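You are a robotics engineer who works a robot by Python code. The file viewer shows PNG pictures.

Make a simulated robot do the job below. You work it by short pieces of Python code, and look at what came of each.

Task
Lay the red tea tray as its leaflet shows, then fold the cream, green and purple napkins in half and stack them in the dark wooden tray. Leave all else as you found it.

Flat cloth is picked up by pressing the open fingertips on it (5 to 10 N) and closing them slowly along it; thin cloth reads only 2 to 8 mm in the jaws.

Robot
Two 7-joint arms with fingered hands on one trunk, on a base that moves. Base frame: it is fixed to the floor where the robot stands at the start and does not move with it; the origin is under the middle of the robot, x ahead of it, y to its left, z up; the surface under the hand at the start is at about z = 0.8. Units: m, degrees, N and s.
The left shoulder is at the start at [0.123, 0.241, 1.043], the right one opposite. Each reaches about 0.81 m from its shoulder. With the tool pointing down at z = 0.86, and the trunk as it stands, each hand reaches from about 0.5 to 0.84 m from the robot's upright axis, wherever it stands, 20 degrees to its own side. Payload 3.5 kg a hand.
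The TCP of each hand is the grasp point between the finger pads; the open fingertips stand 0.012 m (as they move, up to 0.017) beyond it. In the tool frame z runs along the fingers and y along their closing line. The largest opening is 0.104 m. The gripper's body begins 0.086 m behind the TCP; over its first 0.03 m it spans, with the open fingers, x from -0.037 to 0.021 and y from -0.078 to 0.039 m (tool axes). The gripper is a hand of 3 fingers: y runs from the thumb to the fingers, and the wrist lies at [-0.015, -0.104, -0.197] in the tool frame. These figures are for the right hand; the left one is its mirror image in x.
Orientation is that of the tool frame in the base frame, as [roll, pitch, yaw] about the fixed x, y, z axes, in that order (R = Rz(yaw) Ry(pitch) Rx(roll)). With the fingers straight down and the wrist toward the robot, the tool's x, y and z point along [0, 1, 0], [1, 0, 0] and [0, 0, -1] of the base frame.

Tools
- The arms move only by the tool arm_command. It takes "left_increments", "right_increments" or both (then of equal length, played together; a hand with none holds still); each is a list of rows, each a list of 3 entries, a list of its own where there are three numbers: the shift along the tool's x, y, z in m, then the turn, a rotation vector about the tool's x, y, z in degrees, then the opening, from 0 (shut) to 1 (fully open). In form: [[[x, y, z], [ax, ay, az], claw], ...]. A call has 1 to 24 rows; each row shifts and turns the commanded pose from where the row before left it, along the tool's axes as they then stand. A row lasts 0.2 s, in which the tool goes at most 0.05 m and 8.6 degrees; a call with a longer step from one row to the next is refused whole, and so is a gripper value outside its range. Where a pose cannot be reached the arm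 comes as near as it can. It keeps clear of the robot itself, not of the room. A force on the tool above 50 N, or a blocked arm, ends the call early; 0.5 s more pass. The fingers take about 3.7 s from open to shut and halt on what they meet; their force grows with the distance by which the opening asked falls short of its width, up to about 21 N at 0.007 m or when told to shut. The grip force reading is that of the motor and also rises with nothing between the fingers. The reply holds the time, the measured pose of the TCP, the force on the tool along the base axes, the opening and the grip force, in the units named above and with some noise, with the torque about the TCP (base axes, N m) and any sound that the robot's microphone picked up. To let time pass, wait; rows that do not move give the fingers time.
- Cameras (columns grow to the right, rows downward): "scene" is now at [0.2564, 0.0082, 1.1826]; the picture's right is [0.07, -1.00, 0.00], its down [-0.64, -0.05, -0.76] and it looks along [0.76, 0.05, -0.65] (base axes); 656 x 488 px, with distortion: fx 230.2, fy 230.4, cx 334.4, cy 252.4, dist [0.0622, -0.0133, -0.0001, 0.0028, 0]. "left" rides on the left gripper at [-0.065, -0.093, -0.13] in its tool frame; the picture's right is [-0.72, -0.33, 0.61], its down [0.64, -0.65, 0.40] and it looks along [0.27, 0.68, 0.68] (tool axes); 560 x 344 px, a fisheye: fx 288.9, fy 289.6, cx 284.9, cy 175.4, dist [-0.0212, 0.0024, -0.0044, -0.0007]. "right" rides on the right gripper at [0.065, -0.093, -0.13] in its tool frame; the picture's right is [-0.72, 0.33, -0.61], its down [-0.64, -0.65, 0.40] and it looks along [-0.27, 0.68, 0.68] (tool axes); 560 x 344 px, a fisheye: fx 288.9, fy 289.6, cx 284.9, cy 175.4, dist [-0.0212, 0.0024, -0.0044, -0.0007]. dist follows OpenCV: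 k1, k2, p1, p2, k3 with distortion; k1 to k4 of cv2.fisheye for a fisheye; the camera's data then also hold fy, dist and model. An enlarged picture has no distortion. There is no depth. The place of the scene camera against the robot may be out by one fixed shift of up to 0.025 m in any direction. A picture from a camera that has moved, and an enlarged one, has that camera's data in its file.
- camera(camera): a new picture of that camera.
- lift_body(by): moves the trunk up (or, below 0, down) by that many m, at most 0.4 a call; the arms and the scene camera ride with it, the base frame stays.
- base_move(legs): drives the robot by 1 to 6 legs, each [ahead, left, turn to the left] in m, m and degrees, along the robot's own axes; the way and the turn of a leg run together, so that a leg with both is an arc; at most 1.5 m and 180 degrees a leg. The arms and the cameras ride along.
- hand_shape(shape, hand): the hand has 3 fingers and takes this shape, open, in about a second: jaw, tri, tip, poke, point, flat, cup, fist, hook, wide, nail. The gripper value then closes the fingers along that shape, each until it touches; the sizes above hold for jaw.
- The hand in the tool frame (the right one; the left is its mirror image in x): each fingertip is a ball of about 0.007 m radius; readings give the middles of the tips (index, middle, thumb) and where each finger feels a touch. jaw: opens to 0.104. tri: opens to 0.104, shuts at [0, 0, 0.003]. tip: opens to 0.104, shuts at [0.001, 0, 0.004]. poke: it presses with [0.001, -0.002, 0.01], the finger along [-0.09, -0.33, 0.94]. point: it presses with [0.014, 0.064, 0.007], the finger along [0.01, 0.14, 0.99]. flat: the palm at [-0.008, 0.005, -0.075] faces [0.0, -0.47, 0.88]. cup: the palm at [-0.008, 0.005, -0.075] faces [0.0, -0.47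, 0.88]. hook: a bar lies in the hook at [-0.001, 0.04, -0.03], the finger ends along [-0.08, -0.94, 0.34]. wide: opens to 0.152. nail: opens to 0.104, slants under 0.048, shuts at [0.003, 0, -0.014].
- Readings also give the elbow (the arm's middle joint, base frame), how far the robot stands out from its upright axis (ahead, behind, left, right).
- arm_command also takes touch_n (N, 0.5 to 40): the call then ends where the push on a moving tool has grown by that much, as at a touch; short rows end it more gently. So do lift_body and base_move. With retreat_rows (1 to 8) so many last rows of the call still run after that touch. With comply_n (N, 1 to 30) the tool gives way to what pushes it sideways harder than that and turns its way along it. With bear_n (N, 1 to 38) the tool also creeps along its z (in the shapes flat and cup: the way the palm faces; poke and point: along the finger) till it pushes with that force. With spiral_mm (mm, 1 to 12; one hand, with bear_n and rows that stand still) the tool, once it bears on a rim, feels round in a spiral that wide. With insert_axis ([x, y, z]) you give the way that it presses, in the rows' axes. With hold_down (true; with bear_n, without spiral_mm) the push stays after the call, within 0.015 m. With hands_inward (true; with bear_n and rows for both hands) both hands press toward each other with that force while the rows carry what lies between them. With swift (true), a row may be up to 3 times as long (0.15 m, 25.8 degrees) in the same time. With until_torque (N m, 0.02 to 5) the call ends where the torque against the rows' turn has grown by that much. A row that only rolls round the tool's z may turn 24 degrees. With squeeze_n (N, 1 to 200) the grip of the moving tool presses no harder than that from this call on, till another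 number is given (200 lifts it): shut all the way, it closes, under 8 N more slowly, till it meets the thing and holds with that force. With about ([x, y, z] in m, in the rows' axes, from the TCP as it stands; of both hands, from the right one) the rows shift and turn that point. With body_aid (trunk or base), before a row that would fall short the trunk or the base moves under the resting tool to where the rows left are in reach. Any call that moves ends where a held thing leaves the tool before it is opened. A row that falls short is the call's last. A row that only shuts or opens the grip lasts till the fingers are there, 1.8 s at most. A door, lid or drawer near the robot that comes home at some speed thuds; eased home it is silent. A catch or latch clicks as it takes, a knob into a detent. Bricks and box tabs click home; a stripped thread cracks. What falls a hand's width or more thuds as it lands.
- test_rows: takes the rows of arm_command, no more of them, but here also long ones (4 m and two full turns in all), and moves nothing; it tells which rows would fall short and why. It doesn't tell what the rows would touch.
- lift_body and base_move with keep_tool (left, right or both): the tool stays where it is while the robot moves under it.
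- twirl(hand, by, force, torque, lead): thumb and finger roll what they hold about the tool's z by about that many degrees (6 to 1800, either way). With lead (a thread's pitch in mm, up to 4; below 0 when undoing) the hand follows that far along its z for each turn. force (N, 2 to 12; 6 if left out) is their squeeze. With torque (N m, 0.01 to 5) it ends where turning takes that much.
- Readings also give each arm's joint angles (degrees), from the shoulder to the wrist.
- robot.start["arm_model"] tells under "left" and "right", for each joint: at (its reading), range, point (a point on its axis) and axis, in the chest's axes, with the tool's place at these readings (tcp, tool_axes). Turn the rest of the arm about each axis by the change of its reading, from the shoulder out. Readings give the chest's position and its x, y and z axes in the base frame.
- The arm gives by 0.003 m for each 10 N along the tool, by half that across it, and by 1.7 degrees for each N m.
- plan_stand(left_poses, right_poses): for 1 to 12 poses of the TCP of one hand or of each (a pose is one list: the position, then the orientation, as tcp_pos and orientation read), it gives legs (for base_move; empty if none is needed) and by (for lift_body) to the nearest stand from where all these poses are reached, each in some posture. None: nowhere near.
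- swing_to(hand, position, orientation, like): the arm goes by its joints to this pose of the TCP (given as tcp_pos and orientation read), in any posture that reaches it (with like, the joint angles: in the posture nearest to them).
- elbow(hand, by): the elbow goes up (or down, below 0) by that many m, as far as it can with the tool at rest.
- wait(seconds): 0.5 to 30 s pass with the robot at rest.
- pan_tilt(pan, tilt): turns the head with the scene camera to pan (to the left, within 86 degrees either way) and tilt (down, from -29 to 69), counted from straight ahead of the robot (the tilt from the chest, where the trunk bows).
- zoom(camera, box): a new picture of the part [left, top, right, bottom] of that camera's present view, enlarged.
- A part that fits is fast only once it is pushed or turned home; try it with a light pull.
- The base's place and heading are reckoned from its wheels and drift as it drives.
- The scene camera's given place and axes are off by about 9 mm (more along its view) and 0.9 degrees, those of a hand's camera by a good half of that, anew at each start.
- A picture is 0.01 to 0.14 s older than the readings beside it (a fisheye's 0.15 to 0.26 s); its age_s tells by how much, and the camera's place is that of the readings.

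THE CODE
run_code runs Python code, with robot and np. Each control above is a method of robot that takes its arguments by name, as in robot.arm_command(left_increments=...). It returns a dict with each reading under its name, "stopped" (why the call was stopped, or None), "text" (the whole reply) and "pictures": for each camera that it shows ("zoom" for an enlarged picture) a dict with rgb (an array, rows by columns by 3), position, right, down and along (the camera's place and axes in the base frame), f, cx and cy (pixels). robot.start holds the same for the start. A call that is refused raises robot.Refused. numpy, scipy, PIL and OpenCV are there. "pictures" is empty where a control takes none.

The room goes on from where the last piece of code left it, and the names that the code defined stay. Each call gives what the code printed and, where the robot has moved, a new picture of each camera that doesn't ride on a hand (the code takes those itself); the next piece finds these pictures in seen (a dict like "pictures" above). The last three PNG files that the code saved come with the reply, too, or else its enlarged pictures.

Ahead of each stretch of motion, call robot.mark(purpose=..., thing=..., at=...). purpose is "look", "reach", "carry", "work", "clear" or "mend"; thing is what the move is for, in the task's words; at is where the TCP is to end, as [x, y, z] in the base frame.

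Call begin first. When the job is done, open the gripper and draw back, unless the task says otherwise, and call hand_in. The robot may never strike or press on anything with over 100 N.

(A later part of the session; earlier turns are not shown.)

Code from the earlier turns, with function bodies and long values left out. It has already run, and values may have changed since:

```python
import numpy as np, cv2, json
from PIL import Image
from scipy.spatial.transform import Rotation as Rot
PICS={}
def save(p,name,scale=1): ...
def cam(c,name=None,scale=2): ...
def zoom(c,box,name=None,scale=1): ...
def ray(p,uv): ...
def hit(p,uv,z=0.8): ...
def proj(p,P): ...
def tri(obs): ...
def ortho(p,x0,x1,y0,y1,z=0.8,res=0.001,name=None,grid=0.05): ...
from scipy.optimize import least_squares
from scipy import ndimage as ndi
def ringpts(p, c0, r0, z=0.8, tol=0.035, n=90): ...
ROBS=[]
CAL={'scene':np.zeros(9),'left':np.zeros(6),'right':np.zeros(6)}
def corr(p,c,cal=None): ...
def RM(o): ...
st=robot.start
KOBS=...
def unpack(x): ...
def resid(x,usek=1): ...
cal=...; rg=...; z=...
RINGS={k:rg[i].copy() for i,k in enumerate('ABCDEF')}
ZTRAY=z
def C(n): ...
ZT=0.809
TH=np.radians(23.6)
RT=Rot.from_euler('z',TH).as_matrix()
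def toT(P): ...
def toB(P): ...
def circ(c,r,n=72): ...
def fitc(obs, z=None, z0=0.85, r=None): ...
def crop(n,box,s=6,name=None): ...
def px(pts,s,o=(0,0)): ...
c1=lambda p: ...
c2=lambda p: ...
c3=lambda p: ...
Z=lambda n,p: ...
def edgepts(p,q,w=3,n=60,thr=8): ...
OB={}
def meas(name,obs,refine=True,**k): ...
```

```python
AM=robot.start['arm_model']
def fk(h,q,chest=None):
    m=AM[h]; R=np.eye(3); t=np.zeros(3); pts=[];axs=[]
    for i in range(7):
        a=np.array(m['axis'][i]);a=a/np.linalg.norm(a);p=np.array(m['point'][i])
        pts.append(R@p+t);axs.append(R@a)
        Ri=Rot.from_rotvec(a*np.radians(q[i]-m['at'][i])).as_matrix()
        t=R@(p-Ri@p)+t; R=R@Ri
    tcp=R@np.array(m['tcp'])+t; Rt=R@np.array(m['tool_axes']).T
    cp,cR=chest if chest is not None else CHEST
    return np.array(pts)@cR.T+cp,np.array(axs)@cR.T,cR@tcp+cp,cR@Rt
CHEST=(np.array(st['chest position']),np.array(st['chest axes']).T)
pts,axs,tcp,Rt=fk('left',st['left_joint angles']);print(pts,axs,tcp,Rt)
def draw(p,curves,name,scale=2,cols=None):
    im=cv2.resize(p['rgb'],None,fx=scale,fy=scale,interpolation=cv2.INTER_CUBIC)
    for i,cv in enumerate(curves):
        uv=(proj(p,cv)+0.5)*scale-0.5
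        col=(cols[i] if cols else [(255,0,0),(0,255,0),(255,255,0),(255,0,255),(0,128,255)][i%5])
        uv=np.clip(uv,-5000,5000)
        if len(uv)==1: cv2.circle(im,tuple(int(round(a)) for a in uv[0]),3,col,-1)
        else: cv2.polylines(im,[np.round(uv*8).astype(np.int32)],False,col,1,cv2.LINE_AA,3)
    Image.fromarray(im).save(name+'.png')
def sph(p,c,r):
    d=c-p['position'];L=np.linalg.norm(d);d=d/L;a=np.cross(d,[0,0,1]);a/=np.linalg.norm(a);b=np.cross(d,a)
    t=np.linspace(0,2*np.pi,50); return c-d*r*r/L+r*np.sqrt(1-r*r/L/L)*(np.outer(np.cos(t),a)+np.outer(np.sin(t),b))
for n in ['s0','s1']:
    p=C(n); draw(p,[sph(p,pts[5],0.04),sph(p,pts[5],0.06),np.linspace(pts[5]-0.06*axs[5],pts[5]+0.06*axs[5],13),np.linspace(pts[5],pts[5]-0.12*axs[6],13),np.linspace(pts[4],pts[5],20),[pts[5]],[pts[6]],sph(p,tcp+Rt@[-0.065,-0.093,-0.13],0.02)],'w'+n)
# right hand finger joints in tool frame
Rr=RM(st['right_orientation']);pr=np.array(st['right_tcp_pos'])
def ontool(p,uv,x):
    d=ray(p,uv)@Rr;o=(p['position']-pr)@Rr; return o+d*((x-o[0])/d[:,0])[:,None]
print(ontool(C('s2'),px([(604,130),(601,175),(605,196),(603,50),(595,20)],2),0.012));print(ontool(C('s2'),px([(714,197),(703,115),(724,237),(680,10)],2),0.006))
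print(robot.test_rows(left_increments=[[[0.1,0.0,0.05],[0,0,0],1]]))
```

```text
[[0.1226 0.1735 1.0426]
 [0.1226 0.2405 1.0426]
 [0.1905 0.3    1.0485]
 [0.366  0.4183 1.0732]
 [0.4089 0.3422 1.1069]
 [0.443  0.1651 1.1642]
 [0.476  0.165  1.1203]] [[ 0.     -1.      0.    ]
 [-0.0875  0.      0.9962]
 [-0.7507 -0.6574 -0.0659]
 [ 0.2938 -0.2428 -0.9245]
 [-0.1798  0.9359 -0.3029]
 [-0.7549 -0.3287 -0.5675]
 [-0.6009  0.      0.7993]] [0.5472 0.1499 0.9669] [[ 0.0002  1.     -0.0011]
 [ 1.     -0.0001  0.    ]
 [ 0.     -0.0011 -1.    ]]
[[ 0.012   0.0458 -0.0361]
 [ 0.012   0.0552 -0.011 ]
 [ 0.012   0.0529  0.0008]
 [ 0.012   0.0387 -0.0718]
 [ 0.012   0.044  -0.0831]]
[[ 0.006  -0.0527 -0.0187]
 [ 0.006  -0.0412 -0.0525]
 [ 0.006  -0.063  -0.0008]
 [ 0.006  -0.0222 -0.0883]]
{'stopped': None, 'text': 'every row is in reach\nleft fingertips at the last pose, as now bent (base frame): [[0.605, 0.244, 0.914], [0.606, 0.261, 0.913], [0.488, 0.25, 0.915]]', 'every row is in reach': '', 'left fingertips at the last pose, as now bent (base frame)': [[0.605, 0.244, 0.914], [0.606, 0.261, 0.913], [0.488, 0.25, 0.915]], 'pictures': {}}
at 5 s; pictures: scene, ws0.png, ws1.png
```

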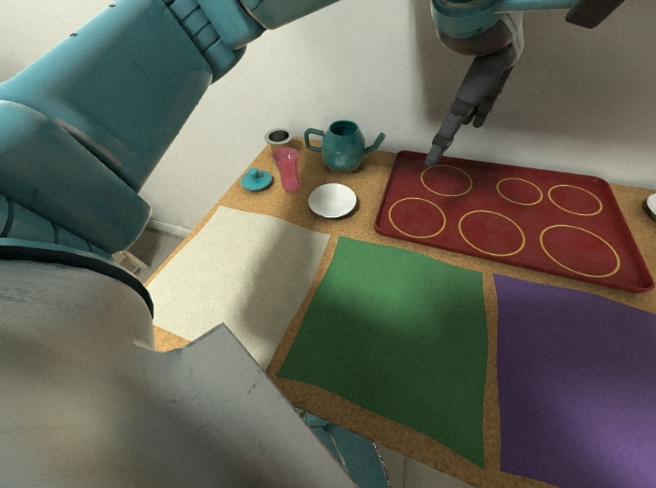

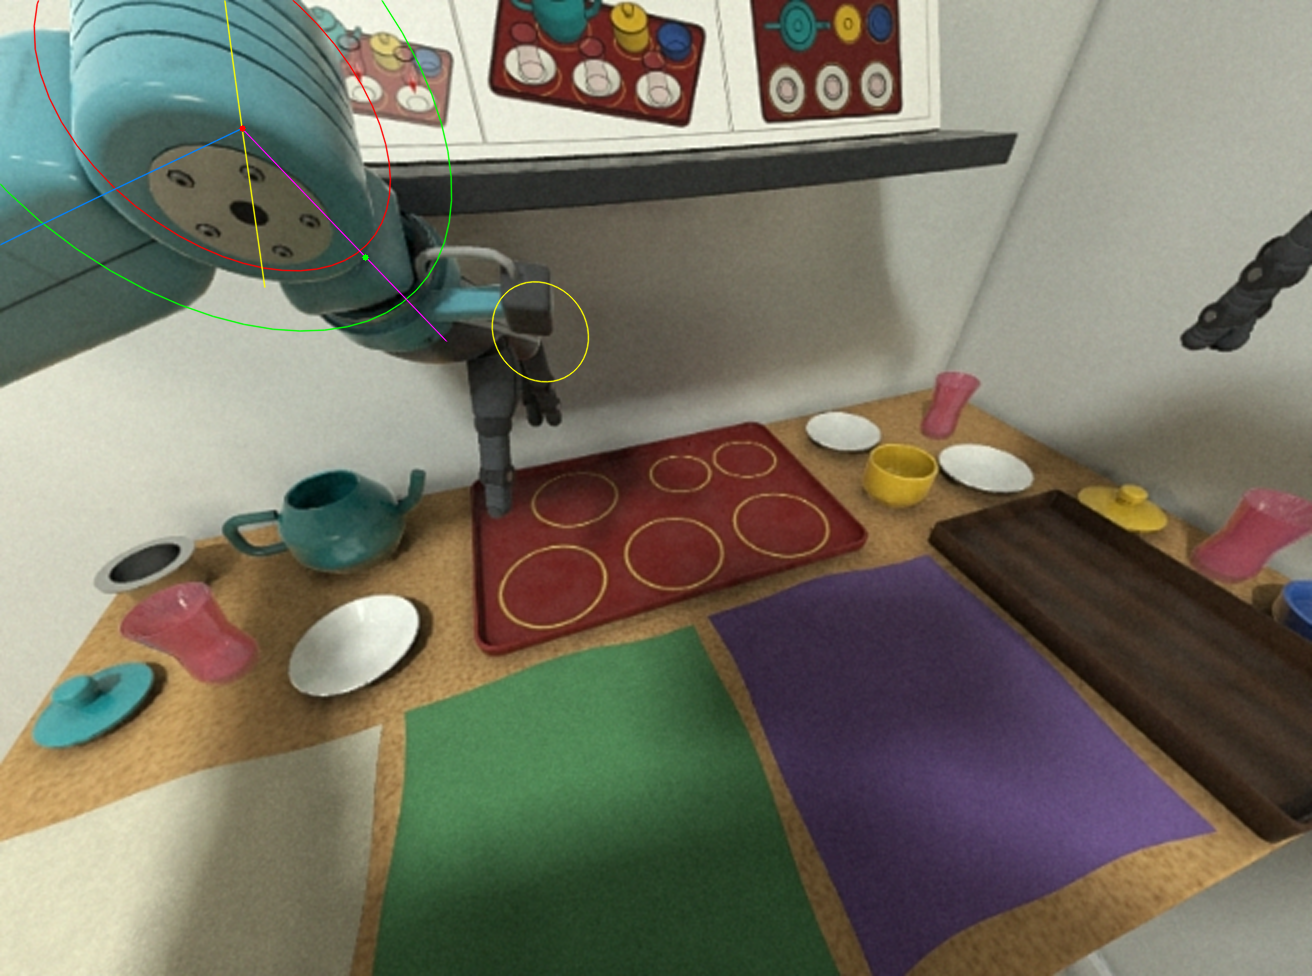

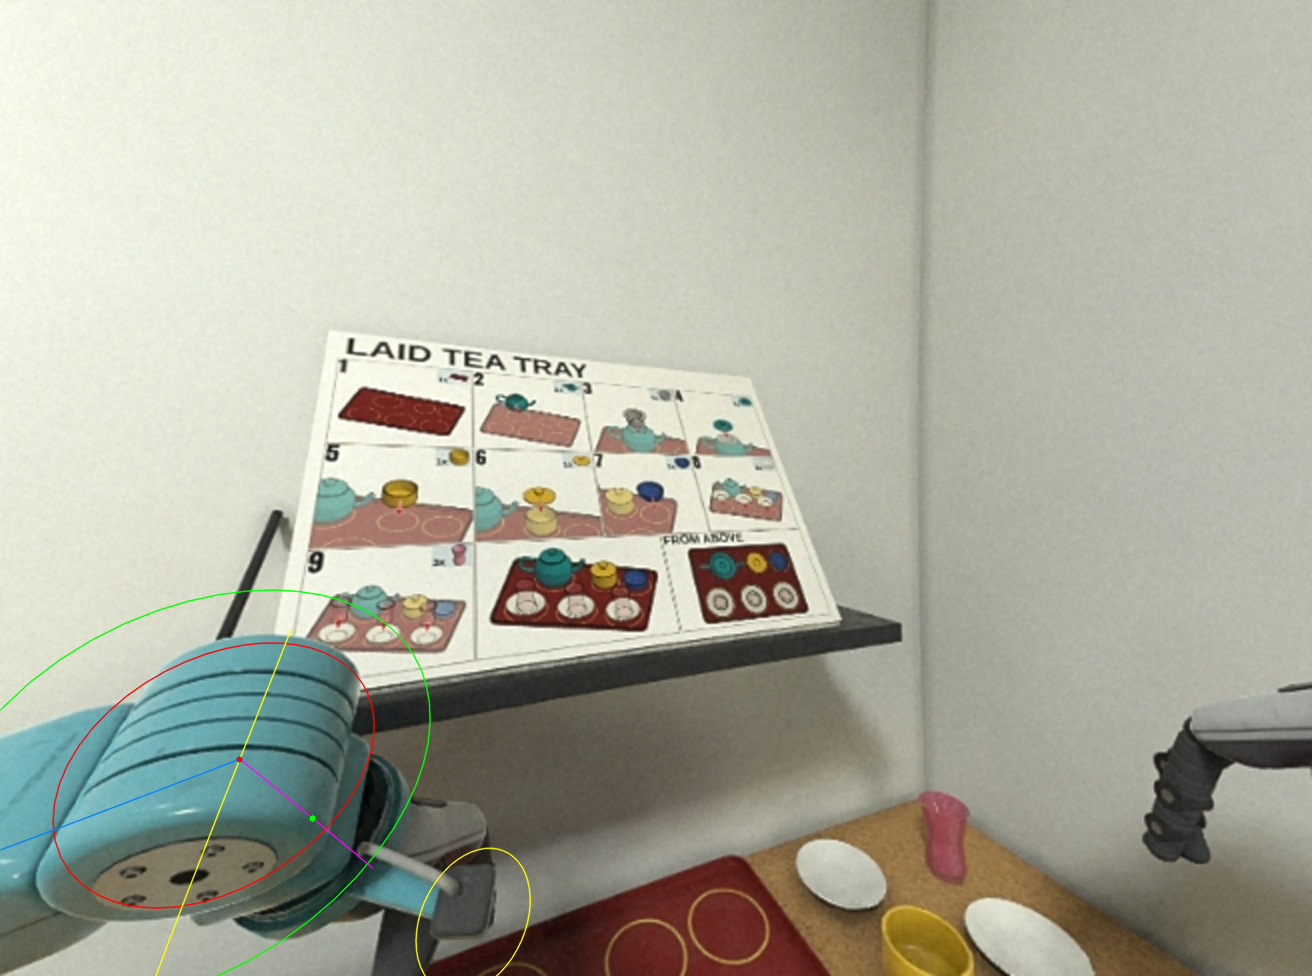

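```python
def profile(p,uvs,c):
    # silhouette rays -> (r,z) of closest horizontal approach to the vertical axis at c
    out=[]
    for d in ray(p,uvs):
        o=p['position'];t=((np.array(c)-o[:2])@d[:2])/(d[:2]@d[:2]);X=o+t*d;out.append([np.hypot(*(X[:2]-c)),X[2]-ZT])
    return np.array(out)
print('spout tip',[ (toT(a[0]),a[1]) for a in [tri([(C('s3b'),px([724,150],1.5)),(C('s0'),px([1255,95],6,(0,220)))])]])
print('handle end',[ (toT(a[0]),a[1]) for a in [tri([(C('s3b'),px([356,137],1.5)),(C('s0'),px([828,224],6,(0,220)))])]])
print('handle corner',[ (toT(a[0]),a[1]) for a in [tri([(C('s3b'),px([263,128],1.5)),(C('s0'),px([690,255],6,(0,220)))])]])
c=OB['pot'][:2]
prof=[(0.028,0),(0.042,0.014),(0.050,0.036),(0.046,0.058),(0.0314,0.084)]
draw(C('s3b'),[circ([c[0],c[1],ZT+h],r) for r,h in prof],'t1',2)
print('tray rim corner pts',toT(hit(C('s3b'),px([(680,690),(745,480),(808,268),(850,245),(980,262)],1.5),ZT+0.014)))
print('tray foot',toT(hit(C('s2c'),px([(600,528),(420,715),(800,335)],1.5),ZT)),'rimtop',toT(hit(C('s2c'),px([(600,480),(400,685),(800,280),(700,122),(300,150)],1.5),ZT+0.014)))
```

```text
spout tip [(array([0.6889, 0.0305, 0.8891]), [0.001048043015209099, 0.001048043015208899])]
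handle end [(array([0.6793, 0.1563, 0.8785]), [0.00031444072400563065, 0.00031444072400551806])]
handle corner [(array([0.6748, 0.1895, 0.8795]), [0.0008378973786311434, 0.000837897378631124])]
tray rim corner pts [[ 0.5128 -0.0032  0.823 ]
 [ 0.6099 -0.0033  0.823 ]
 [ 0.7347 -0.0024  0.823 ]
 [ 0.7541 -0.0152  0.823 ]
 [ 0.7569 -0.0637  0.823 ]]
tray foot [[ 0.4978 -0.2385  0.809 ]
 [ 0.4958 -0.1661  0.809 ]
 [ 0.4955 -0.3357  0.809 ]] rimtop [[ 0.5001 -0.2485  0.823 ]
 [ 0.4969 -0.169   0.823 ]
 [ 0.5024 -0.35    0.823 ]
 [ 0.6079 -0.4055  0.823 ]
 [ 0.7529 -0.3164  0.823 ]]
at 5 s; pictures: t1.png
```

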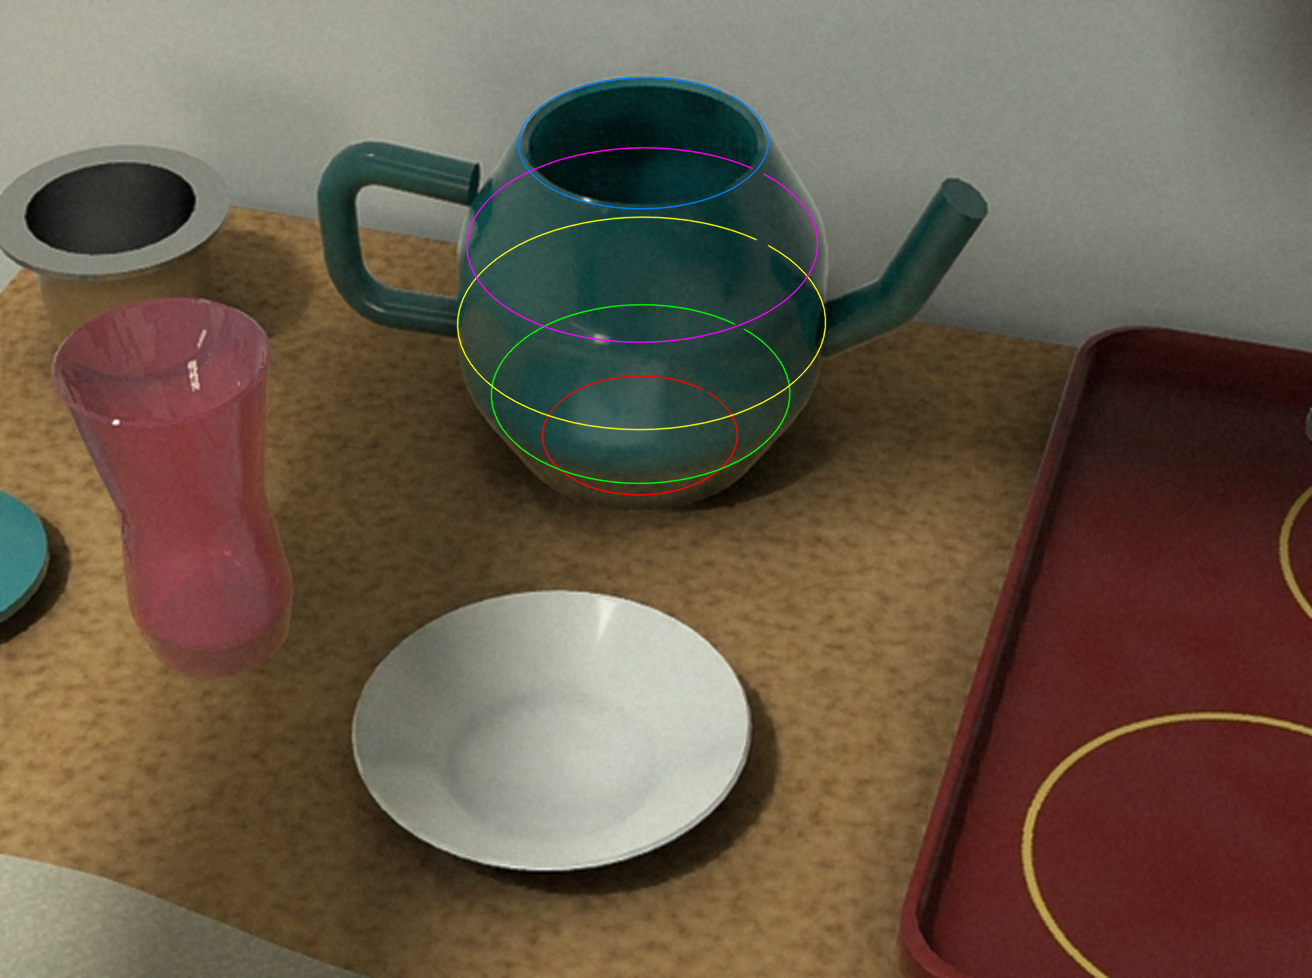

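```python
R00=np.array([[0,1,0],[1,0,0],[0,0,-1.]]).T
def ori(psi=0,a=0,b=0):  # in table frame
    return Rot.from_euler('z',psi,degrees=True).as_matrix()@R00@Rot.from_euler('x',-a,degrees=True).as_matrix()@Rot.from_euler('y',b,degrees=True).as_matrix()
def ik(h,p,R,q0,chest=None,iters=40,pull=0.05):
    rg=np.array(AM[h]['range']); q=np.array(q0,float); mid=rg.mean(1); half=(rg[:,1]-rg[:,0])/2
    for it in range(iters):
        pts,axs,t,Rt=fk(h,q,chest)
        e=np.r_[p-t,0.2*Rot.from_matrix(R@Rt.T).as_rotvec()]
        J=np.r_[np.cross(axs,t-pts).T,0.2*axs.T]
        Ji=J.T@np.linalg.inv(J@J.T+1e-4*np.eye(6))
        s=(q-mid)/half; g=-pull*s**5*(it<iters-5)
        dq=Ji@e+(np.eye(7)-Ji@J)@g
        dq*=min(1,0.2/max(abs(dq).max(),1e-9))
        q=np.clip(q+np.degrees(dq),rg[:,0]+1,rg[:,1]-1)
    pts,axs,t,Rt=fk(h,q,chest)
    return q,np.linalg.norm(p-t),np.degrees(Rot.from_matrix(R@Rt.T).magnitude())
def chestT(u,v,hd,ch=None):
    ch=ch or CHEST; Rz=Rot.from_euler('z',hd,degrees=True).as_matrix(); return (Rz@ch[0]+[u,v,0],Rz@ch[1])
def boxd(P,lo,hi):
    d=np.maximum(np.maximum(np.array(lo)-P,P-np.array(hi)),0); return np.linalg.norm(d,axis=-1)
def armballs(h,q,chest):
    pts,axs,t,R=fk(h,q,chest); sx=1 if h=='right' else -1
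    B=[(x,0.055) for x in np.linspace(pts[2],pts[3],5)]+[(x,0.048) for x in np.linspace(pts[3],pts[5],8)]+[(pts[5],0.052),(pts[6],0.04),(pts[5]-0.09*axs[6],0.04)]
    B+=[(t+R@np.array([sx*x,y,z]),r) for x,y,z,r in [(0.068,-0.098,-0.14,0.025),(-0.003,0.02,-0.1,0.032),(-0.003,-0.02,-0.11,0.035)]]
    return np.array([b[0] for b in B]),np.array([b[1] for b in B])
SHELF=([0.566,-0.464,1.124],[0.8,0.08,1.14]); WU=0.775; WV=-0.752
def clear(h,q,chest):
    P,r=armballs(h,q,chest)
    sh=np.minimum(boxd(P,*SHELF),boxd(P,[0.575,-0.42,1.14],[0.8,0.03,1.45]))
    return (sh-r).min(),(WU-P[:,0]-r).min(),(P[:,1]-WV-r).min(),(P[:,2]-r-ZT).min()
poses={'left':[('pot',(0.6845,0.112,0.855),(45,0,-30)),('potP',(0.687,-0.118,0.885),(40,0,-30)),('str',(0.684,0.271,0.85),(55,0,-40)),('strP',(0.687,-0.118,0.955),(45,0,-40)),('lid',(0.561,0.273,0.838),(55,0,-40)),('lidP',(0.687,-0.118,0.945),(45,0,-40)),('sau',(0.545,0.0915,0.82),(30,0,0)),('sauP',(0.562,-0.074,0.85),(30,0,0)),('gl',(0.569,0.192,0.87),(0,0,0))],
'right':[('yb',(0.566,-0.479,0.845),(-30,0,20)),('ybP',(0.689,-0.255,0.87),(-10,0,20)),('yl',(0.455,-0.678,0.835),(-10,15,-15)),('ylP',(0.689,-0.255,0.9),(0,15,-15)),('bb',(0.29,-0.671,0.83),(-10,0,-15)),('bbP',(0.689,-0.346,0.85),(0,0,-15)),('s2',(0.684,-0.49,0.82),(-20,0,0)),('s3',(0.554,-0.595,0.82),(-20,0,0)),('sP',(0.562,-0.2,0.85),(-30,0,0)),('g3',(0.6575,-0.626,0.87),(-20,0,0)),('g2',(0.37,-0.69,0.87),(-10,0,-15))]}
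for stn in [(0,0,-23.6),(-0.03,-0.07,0)]:
    ch=chestT(*stn); print(stn)
    for h in poses:
        q=st[h+'_joint angles']
        for n,p_,o in poses[h]:
            q,ep,er=ik(h,np.array(p_),ori(*o),q,ch)
            print(' %-5s'%n,np.round(q).astype(int),'err %.3f %.1f'%(ep,er),'clr',np.round(clear(h,q,ch),3),'elb',fk(h,q,ch)[0][3].round(2))
```

```text
(0, 0, -23.6)
 pot   [ 87  71 -72 123  38 -89 129] err 0.000 0.0 clr [0.065 0.082 0.778 0.099] elb [0.43 0.38 1.01]
 potP  [  97   29  -76   98   36 -102  131] err 0.000 0.0 clr [0.03  0.074 0.555 0.129] elb [0.51 0.18 1.  ]
 str   [ 80  99 -77 125  32 -62 140] err 0.000 0.0 clr [0.156 0.102 0.939 0.084] elb [0.32 0.45 1.06]
 strP  [ 101   30  -73  102   34 -107  138] err 0.000 0.0 clr [-0.007  0.089  0.567  0.16 ] elb [0.51 0.18 1.02]
 lid   [ 84 118 -93 143  18 -64 151] err 0.049 6.1 clr [0.202 0.212 0.957 0.072] elb [0.22 0.47 1.09]
 lidP  [ 102   30  -76  103   35 -105  140] err 0.000 0.0 clr [0.003 0.089 0.567 0.163] elb [0.51 0.18 1.03]
 sau   [ 102   61  -91  137   55 -111  124] err 0.000 0.0 clr [0.108 0.182 0.711 0.079] elb [0.47 0.33 1.03]
 sauP  [ 118   26 -102  109   71 -106  133] err 0.000 0.0 clr [0.036 0.165 0.545 0.109] elb [0.51 0.16 1.09]
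 gl    [119  96 -96 139  60 -81  68] err 0.000 0.0 clr [0.12  0.154 0.851 0.129] elb [0.33 0.45 1.04]
 yb    [ 100   44  -82   82 -111   54 -125] err 0.000 0.0 clr [0.116 0.178 0.161 0.097] elb [ 0.16 -0.54  1.02]
 ybP   [ 105    3  -83   45  -99   52 -144] err 0.000 0.0 clr [0.012 0.041 0.32  0.122] elb [ 0.3  -0.38  1.04]
 yl    [ 107   67  -99   88 -122   34 -157] err 0.000 0.0 clr [0.259 0.29  0.066 0.089] elb [ 0.04 -0.57  1.04]
 ylP   [ 114    1 -100   63 -128   57 -128] err 0.000 0.0 clr [0.017 0.06  0.331 0.154] elb [ 0.3  -0.37  1.08]
 bb    [ 114   90 -101  107 -109   51 -171] err 0.002 3.5 clr [0.339 0.429 0.066 0.087] elb [-0.08 -0.56  1.04]
 bbP   [ 109   -3  -98   35 -107   56 -162] err 0.000 0.0 clr [-0.003  0.034  0.347  0.106] elb [ 0.31 -0.35  1.05]
 s2    [ 104    3  -92   15  -96   49 -165] err 0.014 3.4 clr [0.029 0.056 0.223 0.074] elb [ 0.3  -0.38  1.03]
 s3    [ 107   40  -95   60 -100   50 -159] err 0.000 0.0 clr [0.139 0.171 0.115 0.079] elb [ 0.18 -0.53  1.04]
 sP    [ 116    3 -100   87 -117   82  -86] err 0.000 0.0 clr [0.076 0.165 0.317 0.109] elb [ 0.29 -0.38  1.09]
 g3    [ 107   12  -88    8  -85   50 -171] err 0.042 19.4 clr [0.098 0.11  0.095 0.114] elb [ 0.28 -0.42  1.04]
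 g2    [ 134  -22 -103    3 -100  106 -171] err 0.440 29.3 clr [-0.035  0.14   0.391  0.217] elb [ 0.29 -0.24  1.16]
(-0.03, -0.07, 0)
 pot   [ 91  36 -73  92  36 -79 110] err 0.000 0.0 clr [0.065 0.082 0.778 0.099] elb [0.35 0.32 0.98]
 potP  [ 99  -1 -75  66  33 -84 113] err 0.000 0.0 clr [0.03  0.074 0.555 0.129] elb [0.39 0.14 1.01]
 str   [ 82  56 -65  96  34 -64 114] err 0.000 0.0 clr [0.156 0.102 0.939 0.084] elb [0.27 0.41 0.97]
 strP  [100   0 -70  73  28 -88 121] err 0.000 0.0 clr [-0.007  0.089  0.567  0.156] elb [0.39 0.15 1.02]
 lid   [ 69  75 -61 126  29 -68 128] err 0.000 0.0 clr [0.187 0.225 0.941 0.072] elb [0.18 0.46 0.99]
 lidP  [ 98   0 -67  73  25 -89 120] err 0.000 0.0 clr [0.003 0.089 0.567 0.142] elb [0.39 0.14 1.01]
 sau   [  97   34  -83  111   47 -103  101] err 0.000 0.0 clr [0.108 0.182 0.711 0.079] elb [0.35 0.32 1.  ]
 sauP  [ 108    3  -91   85   57 -102  108] err 0.000 0.0 clr [0.076 0.165 0.545 0.109] elb [0.4  0.16 1.05]
 gl    [108  58 -87 111  62 -72  57] err 0.000 0.0 clr [0.12  0.154 0.851 0.129] elb [0.28 0.41 1.05]
 yb    [  96   79  -81  107 -119   56 -107] err 0.000 0.0 clr [0.116 0.178 0.095 0.097] elb [ 0.18 -0.6   1.03]
 ybP   [ 103   39  -83   81 -114   58 -117] err 0.000 0.0 clr [0.012 0.041 0.218 0.122] elb [ 0.34 -0.48  1.03]
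 yl    [  91  106  -87  110 -134   35 -142] err 0.000 0.0 clr [0.259 0.29  0.066 0.089] elb [ 0.04 -0.61  1.06]
 ylP   [ 111   31  -93   89 -139   76 -118] err 0.000 0.0 clr [0.017 0.06  0.258 0.154] elb [ 0.37 -0.44  1.06]
 bb    [  87  130  -87  124 -109   39 -168] err 0.000 0.0 clr [0.339 0.429 0.068 0.086] elb [-0.07 -0.56  1.1 ]
 bbP   [ 105   36  -86   76 -127   72 -140] err 0.000 0.0 clr [-0.003  0.034  0.231  0.106] elb [ 0.35 -0.47  1.04]
 s2    [ 102   50  -87   68 -117   60 -135] err 0.000 0.0 clr [0.01  0.041 0.173 0.079] elb [ 0.31 -0.52  1.03]
 s3    [  99   80  -86   92 -114   56 -141] err 0.000 0.0 clr [0.139 0.171 0.095 0.079] elb [ 0.17 -0.6   1.03]
 sP    [ 113   27  -96  105 -121   96  -74] err 0.000 0.0 clr [0.076 0.165 0.273 0.109] elb [ 0.37 -0.42  1.07]
 g3    [ 111   57  -93   51  -99   56 -163] err 0.000 0.0 clr [0.097 0.068 0.084 0.129] elb [ 0.28 -0.55  1.06]
 g2    [ 100  114  -82  112 -107   56 -171] err 0.000 0.1 clr [0.279 0.349 0.049 0.126] elb [-0.   -0.6   1.06]
at 5 s; pictures: none, as the robot has not moved
```

```python
STATE=dict(robot.start)
def upd(r):
    global CHEST
    STATE.update({k:v for k,v in r.items() if k not in('pictures',)})
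    CHEST=(np.array(STATE['chest position']),np.array(STATE['chest axes']).T)
    return r
robot.mark(purpose='reach',thing='teapot',at=[0.44,0.29,0.967])
r=upd(robot.base_move(legs=[[-0.015,-0.066,23.6]]))
print(r['text'])
r=upd(robot.pan_tilt(pan=0,tilt=45))
cam('scene','s4',2);cam('left','l1',1.5);cam('right','r1',1.5)
```

```text
clock: 6.7
left_tcp_pos: [0.4411, 0.2898, 0.9671]
left_orientation: [-180.0, 0.0, 113.6]
left_contact_force: [-0.3, 0.1, -0.3]
left_torque: [0.0, -0.06, -0.01]
left_finger_gap: 0.1036
left_gripper_force: 0.0
left_shape: jaw
left_fingertips: [[-0.006, 0.0578, 0.0027], [0.0114, 0.0586, 0.0039], [-0.0007, -0.0584, 0.0018]]
left_joint angles: [111.7, 41.2, -71.1, 117.4, 67.5, -97.7, 70.8]
left_elbow: [0.167, 0.463, 1.073]
right_tcp_pos: [0.578, -0.125, 1.0528]
right_orientation: [179.9, 0.0, 113.6]
right_contact_force: [-0.3, 0.3, -0.5]
right_torque: [-0.03, -0.07, -0.03]
right_finger_gap: 0.1036
right_gripper_force: 0.0
right_shape: jaw
right_fingertips: [[0.0062, 0.0577, 0.0038], [-0.0112, 0.0587, 0.0034], [0.0006, -0.0602, 0.0027]]
right_joint angles: [125.5, 63.4, -68.6, 116.8, -95.0, 98.0, -128.5]
right_elbow: [0.445, -0.416, 1.104]
trunk travel left (down, up): [-0.142, 0.612]
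robot x, y, heading: [0.0008, -0.0618, 23.6]
stands out: [0.62, 0.24, 0.49, 0.57]
chest position: [0.094, -0.0252, 1.0483]
chest axes: [[0.8783, 0.3824, -0.2872], [-0.3991, 0.9169, 0.0001], [0.2633, 0.1145, 0.9579]]
head pan, tilt: [41.9, 54.9]
at 8 s; pictures: scene, s4.png, l1.png, r1.png
```

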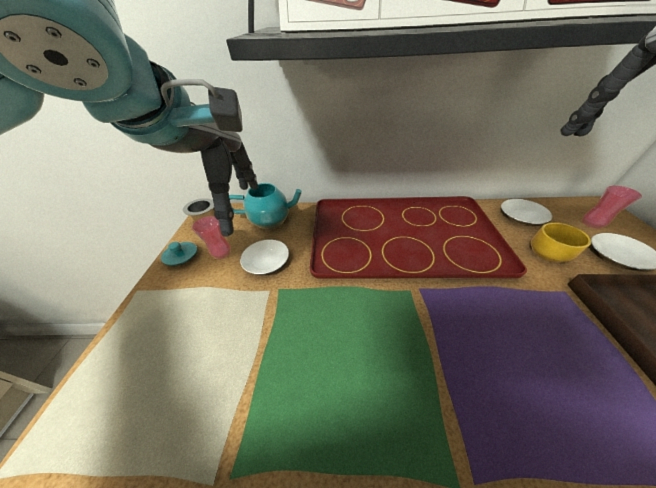

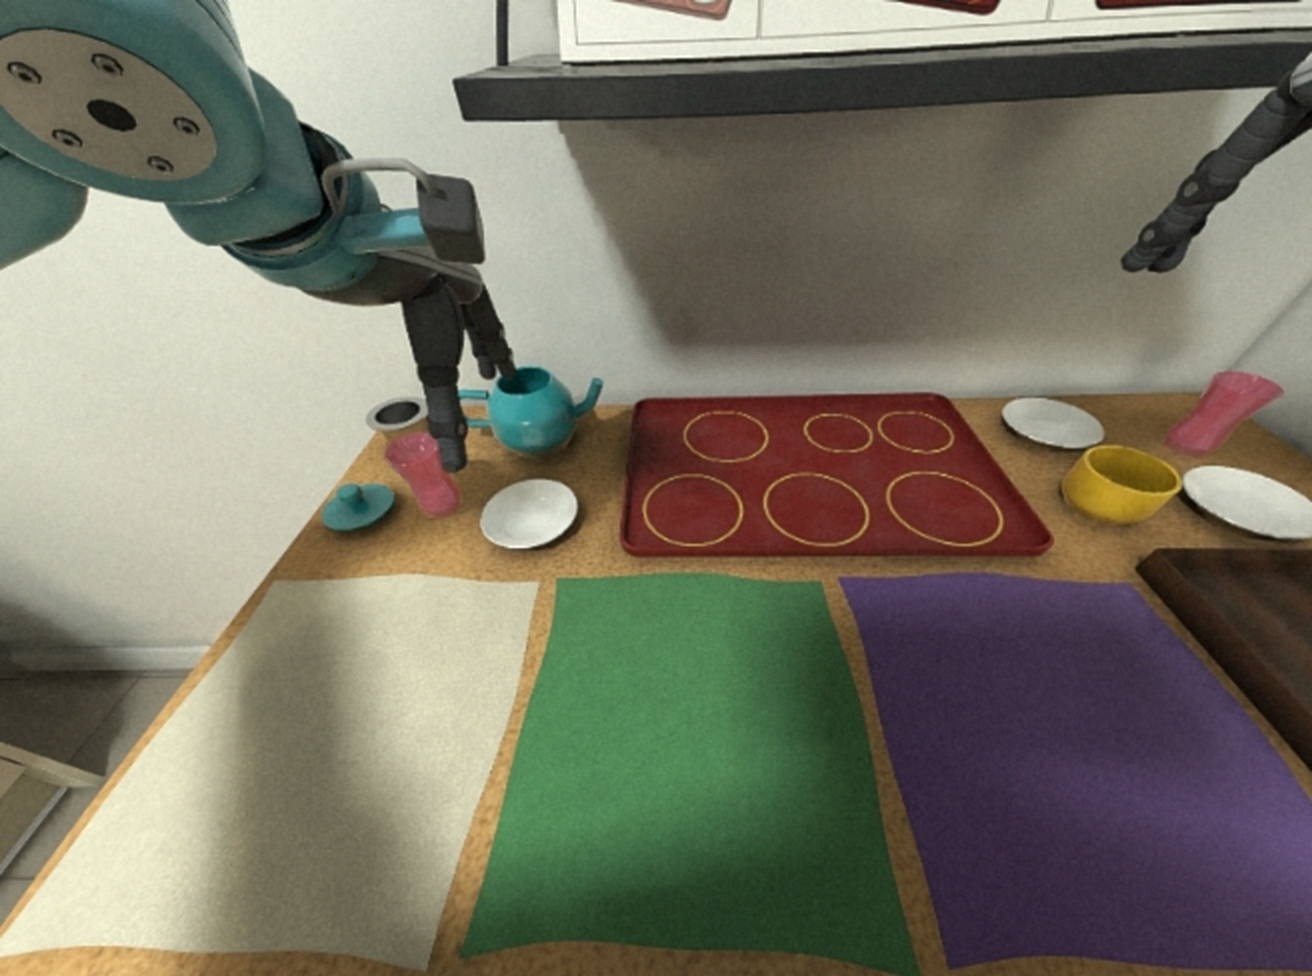

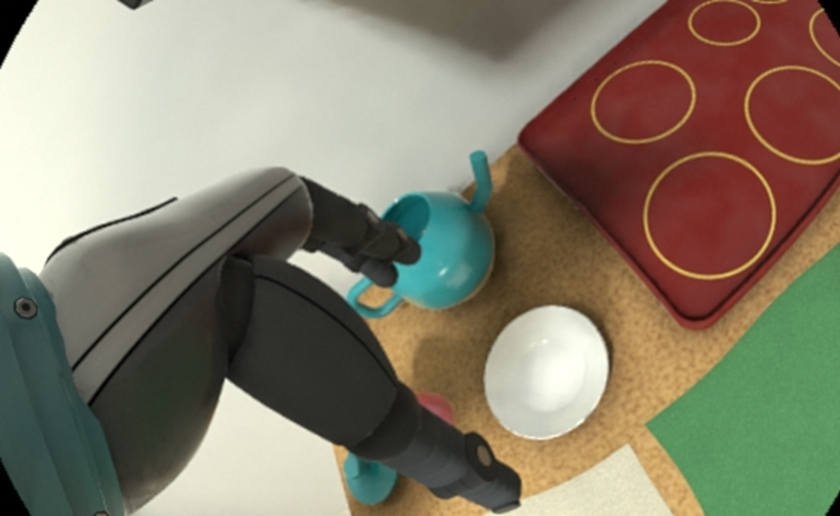

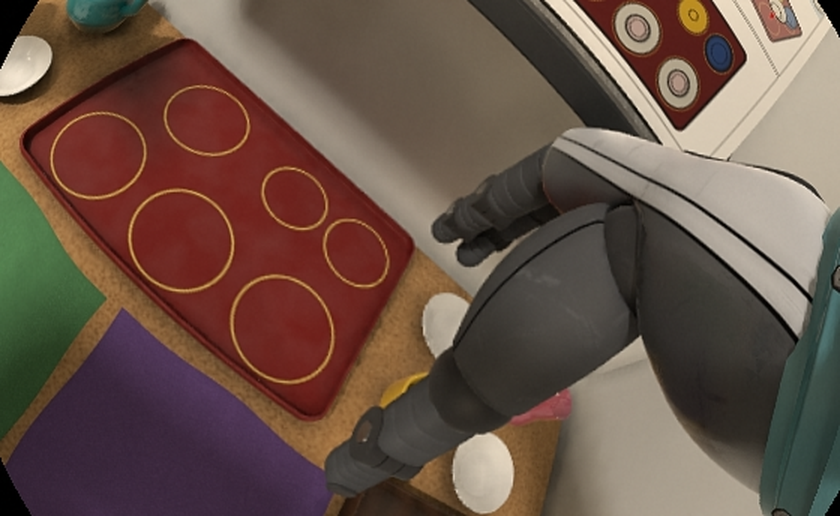

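```python
EPO={0:np.array([0,0,TH]),1:np.array([0,0,TH])}; EP=1
for n,p in PICS.items():
    p['cam']='left' if n[0]=='l' else 'right' if n[0]=='r' else 'scene'
    p['ep']=1 if n in('s4','l1','r1') else 0; p['hd']=23.6*p['ep']
def EB(e,epo=None):
    q=(epo or EPO)[e]; return Rot.from_euler('z',-q[2]).as_matrix(),np.array([q[0],q[1],0])
def CT(p,cal=None,epo=None):
    if isinstance(p,str): p=PICS[p]
    q=(cal or CAL)[p['cam']]
    R=np.array([p['right'],p['down'],p['along']]).T
    R2=R@Rot.from_rotvec(q[:3]).as_matrix(); pos=np.array(p['position'])+R@q[3:6]
    if p['cam']=='scene': pos=pos+Rot.from_euler('z',p['hd'],degrees=True).apply(q[6:9])
    Re,te=EB(p['ep'],epo); R2=Re@R2
    o=dict(p); o.update(position=Re@pos+te,right=R2[:,0],down=R2[:,1],along=R2[:,2]); return o
def b2t(P): Re,te=EB(EP); return np.array(P)@Re.T+te
def t2b(P): Re,te=EB(EP); return (np.array(P)-te)@Re
def tag(p,c): p['cam']=c;p['ep']=EP;p['hd']=STATE['robot x, y, heading'][2];p['st']={k:v for k,v in STATE.items() if 'tcp' in k or 'orient' in k or 'tips' in k or 'joint' in k}; return p
def cam(c,name=None,scale=2):
    p=tag(robot.camera(camera=c)['pictures'][c],c)
    if name: save(p,name,scale)
    return p
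def zoom(c,box,name=None,scale=1.5):
    p=tag(robot.zoom(camera=c,box=[int(round(b)) for b in box])['pictures']['zoom'],c)
    if name: save(p,name,scale)
    return p
RING={k:np.r_[toT([g[0],g[1],0])[:2],g[2]] for k,g in RINGS.items()}
def addrings(n,ks):
    for k in ks:
        p=CT(n); uv=ringpts(p,RING[k][:2],RING[k][2],z=ZTRAY,tol=0.02)
        if uv is None: print(n,k,'none');continue
        P=hit(p,uv,ZTRAY); f=least_squares(lambda q:np.hypot(P[:,0]-q[0],P[:,1]-q[1])-q[2],RING[k],loss='soft_l1',f_scale=0.001)
        print(n,k,len(uv),(f.x-RING[k])*1000,np.std(f.fun).round(4)); ROBS.append((n,p['cam'],k,uv))
addrings('s4','ABCDEF');addrings('l1','ABDE');addrings('r1','ABCDEF')
zoom('scene',[195,150,305,245],'s4a');zoom('scene',[540,70,650,152],'s4b');zoom('scene',[150,185,260,270],'s4c')
```

```text
s4 A 90 [1.287  1.3634 0.0164] 0.0006
s4 B 90 [ 0.9405  1.3497 -0.1699] 0.0006
s4 C 90 [ 0.4808  1.3021 -0.0961] 0.0006
s4 D 90 [1.497  1.6531 0.0225] 0.0002
s4 E 90 [1.0171 1.6066 0.051 ] 0.0002
s4 F 90 [0.628  1.5806 0.0711] 0.0002
l1 A 90 [-0.396  -0.7772  0.0491] 0.0001
l1 B 76 [-0.6473 -1.0784  0.131 ] 0.0001
l1 D 90 [-0.3807 -0.3702  0.0776] 0.0
l1 E 67 [-0.7638 -0.6914  0.1462] 0.0001
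r1 A 90 [-0.9279 -1.1671 -0.0163] 0.0001
r1 B 90 [-1.2458 -1.1235  0.0433] 0.0001
r1 C 90 [-1.3245 -1.2057  0.0689] 0.0002
r1 D 90 [-0.8156 -0.8105  0.0214] 0.0001
r1 E 90 [-1.1272 -0.8526  0.0325] 0.0
r1 F 90 [-1.429  -1.0031  0.0763] 0.0001
at 8 s; pictures: s4a.png, s4b.png, s4c.png
```

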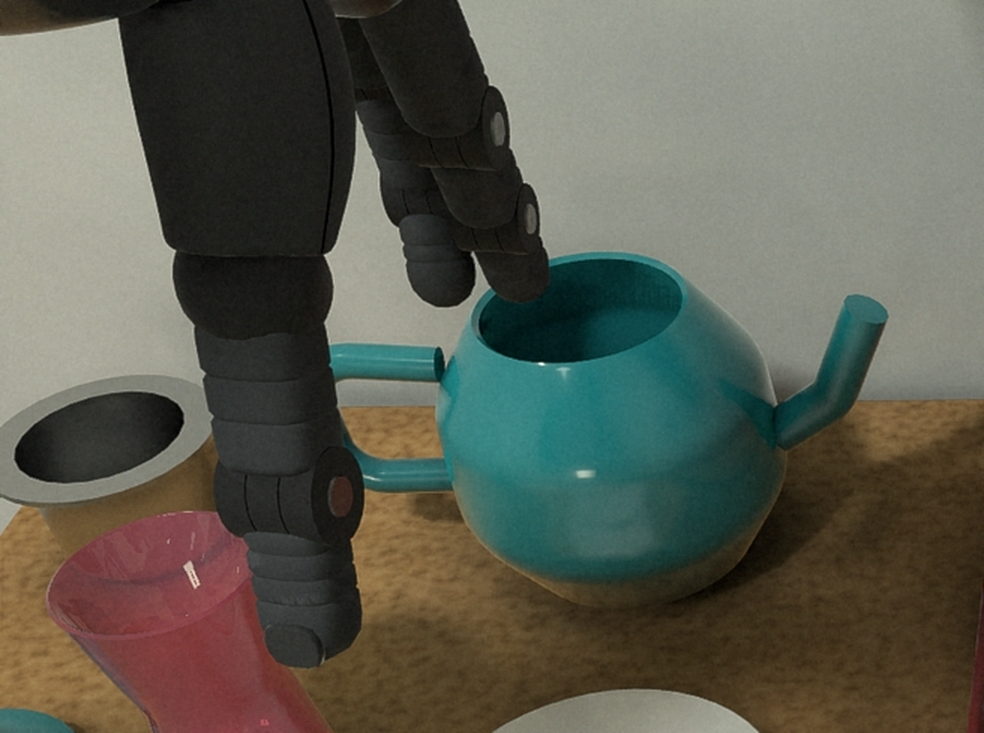

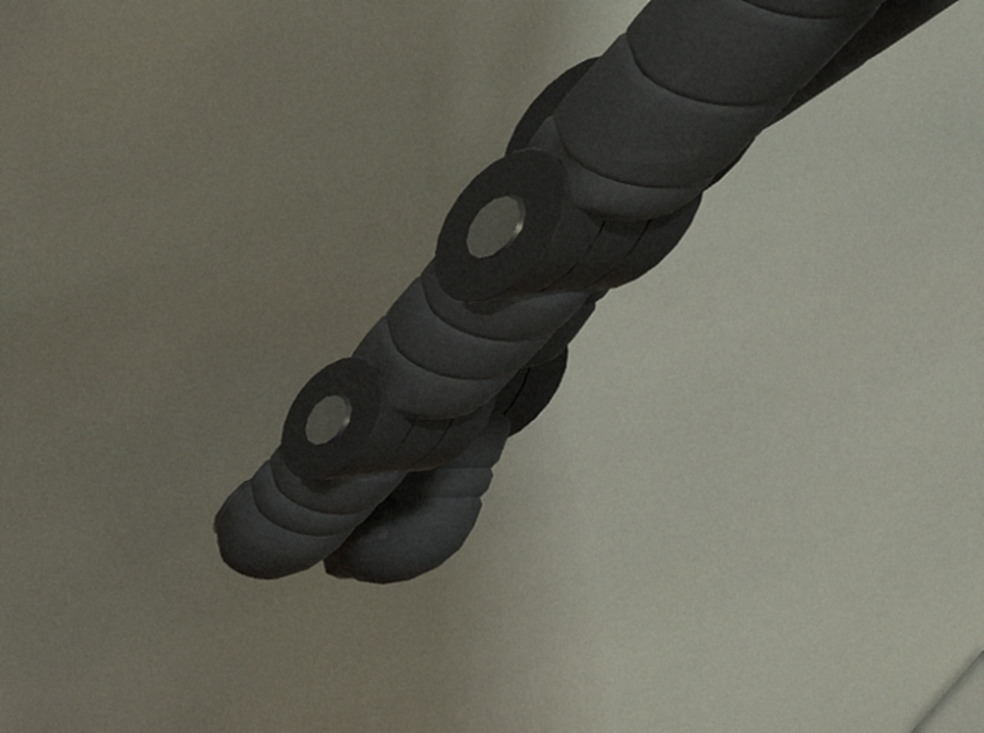

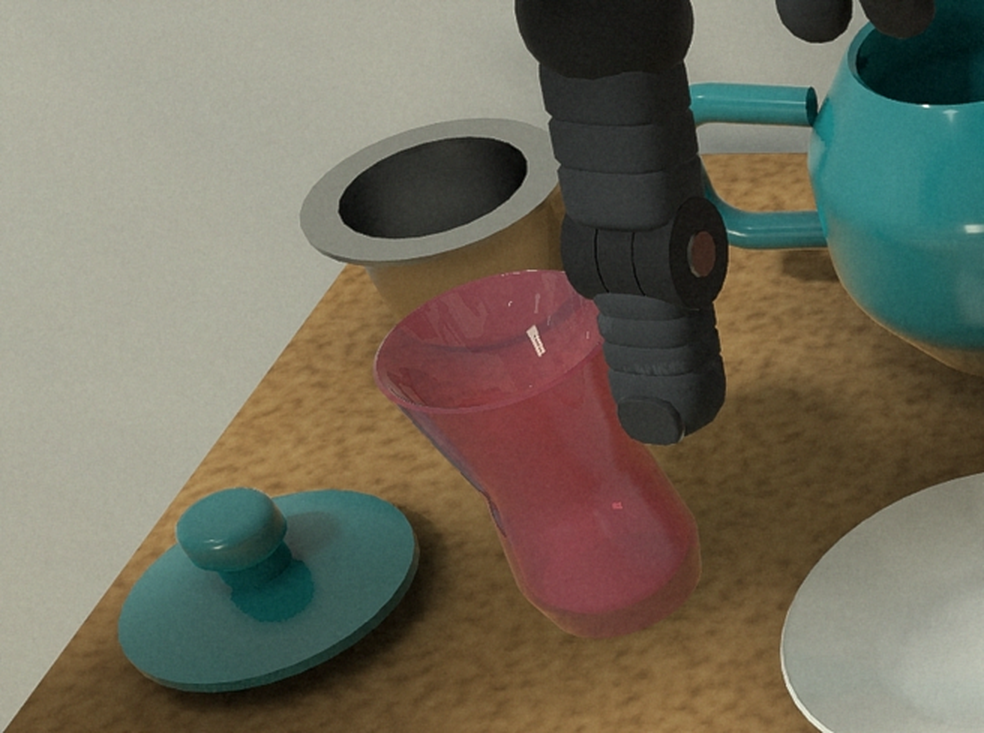

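```python
def tipsB(h,S): return np.array(S[h+'_tcp_pos'])+np.array(S[h+'_fingertips'])@RM(S[h+'_orientation']).T
tl,tr=tipsB('left',STATE),tipsB('right',STATE)
KO=[(v,X,uv) for v,c,X,uv in KOBS]+[('s4a',tl[0],px([514,268],1.5)),('s4a',tl[1],px([441,272],1.5)),('s4a',tl[2],px([309,618],1.5)),('s4b',tr[0],px([278,525],1.5)),('s4b',tr[1],px([400,528],1.5)),
 ('l1',tl[0],px([406,250],1.5)),('l1',tl[1],px([381,271],1.5)),('l1',tl[2],px([497,487],1.5)),('r1',tr[0],px([446,229],1.5)),('r1',tr[1],px([472,252],1.5)),('r1',tr[2],px([349,470],1.5))]
ZPRIOR=None
def bundle():
    global ZTRAY
    es=sorted(EPO)[1:]
    def un(x):
        epo={0:EPO[0]}; epo.update({e:x[40+3*i:43+3*i] for i,e in enumerate(es)})
        return {'scene':x[:9],'left':x[9:15],'right':x[15:21]},x[21],x[22:40].reshape(6,3),epo
    def rs(x):
        cal,z,rg,epo=un(x); out=[]; cache={}
        for v,c,k,uv in ROBS:
            if v not in cache: cache[v]=CT(v,cal,epo)
            P=hit(cache[v],uv[::4],z); g=rg['ABCDEF'.index(k)]
            out.append((np.hypot(P[:,0]-g[0],P[:,1]-g[1])-g[2])/(0.0025 if c=='scene' else 0.0015))
        for v,X,uv in KO:
            p=CT(v,cal,epo); Re,te=EB(p['ep'],epo); d=ray(p,uv)[0]; e=Re@X+te-p['position']; out.append((e-d*(e@d))/0.0015)
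        out.append(x[:3]/np.radians(0.6)); out.append(x[3:6]/0.006); out.append(x[6:9]/0.012)
        for o in (9,15): out.append(x[o:o+3]/np.radians(0.35)); out.append(x[o+3:o+6]/0.003)
        if ZPRIOR: out.append([(z-ZPRIOR)/0.0005])
        return np.concatenate(out)
    x0=np.r_[CAL['scene'],CAL['left'],CAL['right'],ZTRAY,np.array([RING[k] for k in 'ABCDEF']).ravel(),np.concatenate([EPO[e] for e in es])]
    f=least_squares(rs,x0,x_scale=0.01); cal,z,rg,epo=un(f.x)
    CAL.update({k:v.copy() for k,v in cal.items()});ZTRAY=z;RING.update({k:rg[i].copy() for i,k in enumerate('ABCDEF')});EPO.update({k:np.array(v) for k,v in epo.items()})
    print('rms',np.std(f.fun),'z',z)
    for c in cal: print(c,np.degrees(cal[c][:3]),cal[c][3:]*1000)
    print(rg,{e:(v[:2],np.degrees(v[2])) for e,v in EPO.items()})
bundle()
for v,X,uv in KO:
    Re,te=EB(PICS[v]['ep']); print(v,(proj(CT(v),Re@X+te)[0]-uv).round(1),end='; ')
print()
C=CT
def meas(name,obs,refine=True,**k):
    q,e=fitc(obs,**k); q0=q.copy()
    if refine:
        for it in range(2):
            o2=[]
            for p,uv in obs:
                ee=edgepts(p,q,w=3 if 'model' not in p else 1.2)
                o2.append((p,np.r_[ee,uv] if len(ee)>5 else uv))
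            q,e=fitc(o2,z0=q[2],**{a:b for a,b in k.items() if a!='z0'})
    OB[name]=q; print('%-10s'%name,q[:3],'r %.4f e %.4f'%(q[3],e),'| manual',q0)
meas('pot',[Z('s3b',[(391,110),(574,100),(482,58),(480,157)]),c1([(850,185),(1083,118),(1020,89),(905,214)]),Z('s4a',[(471,322),(689,292),(608,251),(545,367),(640,350)])],refine=False)
meas('strainer',[Z('s3a',[(364,222),(605,195),(500,146),(460,276),(400,172),(560,253)]),c1([(283,430),(585,315),(515,288),(330,463),(400,320),(480,410)]),Z('s4c',[(300,215),(485,118),(375,261),(520,223),(370,148)])],refine=False)
meas('saucer1',[Z('s3b',[(265,550),(563,545),(420,443),(415,652),(300,480),(520,620)]),(C('l1'),px([(484,378),(609,365),(555,305),(537,439)],1.5)),(C('s4'),px([(480,520),(578,507),(540,479),(520,549)],2))])
print('shelf left',hit(C('s4'),px([(466,121)],2),1.124),hit(C('s4'),px([(453,80)],2),1.1404),hit(C('s4'),px([(900,110)],2),1.124))
print('spout',tri([(C('s3b'),px([724,150],1.5)),(C('s4a'),px([866,309],1.5)),(C('l1'),px([478,156],1.5))]),'handle',tri([(C('s3b'),px([356,137],1.5)),(C('s4a'),px([440,362],1.5))]))
print('back skirting',hit(C('s4'),px([(10,672),(200,668)],2),0))
```

```text
rms 0.28648795291792173 z 0.8072529665951644
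scene [-0.7872 -0.9585  0.6883] [ -5.0518   2.2519  -3.7808   4.5433  -2.642  -10.3272]
left [-0.0203 -0.3396  0.3878] [ 2.3373 -0.8708  1.1303]
right [-0.3026 -0.0907 -0.4419] [0.2104 7.1573 4.5778]
[[ 0.6928 -0.1199  0.0507]
 [ 0.6946 -0.2589  0.0387]
 [ 0.6944 -0.351   0.0407]
 [ 0.566  -0.0749  0.0517]
 [ 0.5658 -0.2042  0.0517]
 [ 0.5656 -0.3331  0.0517]] {0: (array([0., 0.]), np.float64(23.6)), 1: (array([-0.0007, -0.0001]), np.float64(23.506198930018947))}
s3c [-4.7 -3.7]; s3c [-3.7 -5. ]; s3c [ 5.  -4.9]; s2 [-1.2  0.5]; s2 [-1.8  1.2]; s4a [2.7 3.1]; s4a [0.3 3.4]; s4a [ 7.9 -1.4]; s4b [10.5  3.7]; s4b [12.9 -3.8]; l1 [-0.4  0.3]; l1 [0.8 1.6]; l1 [-0.6 -3.9]; r1 [0.7 2.2]; r1 [1.  1.8]; r1 [-0.5  0.3]; 
pot        [0.6909 0.1142 0.8885] r 0.0318 e 0.0006 | manual [0.6909 0.1142 0.8885 0.0318]
strainer   [0.6864 0.2715 0.849 ] r 0.0345 e 0.0015 | manual [0.6864 0.2715 0.849  0.0345]
saucer1    [0.5493 0.0935 0.822 ] r 0.0485 e 0.0006 | manual [0.5491 0.0929 0.822  0.0487]
shelf left [[0.5661 0.0598 1.124 ]] [[0.5658 0.0608 1.1404]] [[ 0.5557 -0.1785  1.124 ]]
spout (array([0.6907, 0.0307, 0.8861]), [0.0007882645304920186, 0.0006659302095327595, 0.0006040472964661096]) handle (array([0.6908, 0.161 , 0.8706]), [0.0004968929317521696, 0.0004968929317523608])
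back skirting [[ 0.7841  1.6681 -0.    ]
 [ 0.7856  1.1897  0.    ]]
at 8 s; pictures: none, as the robot has not moved
```

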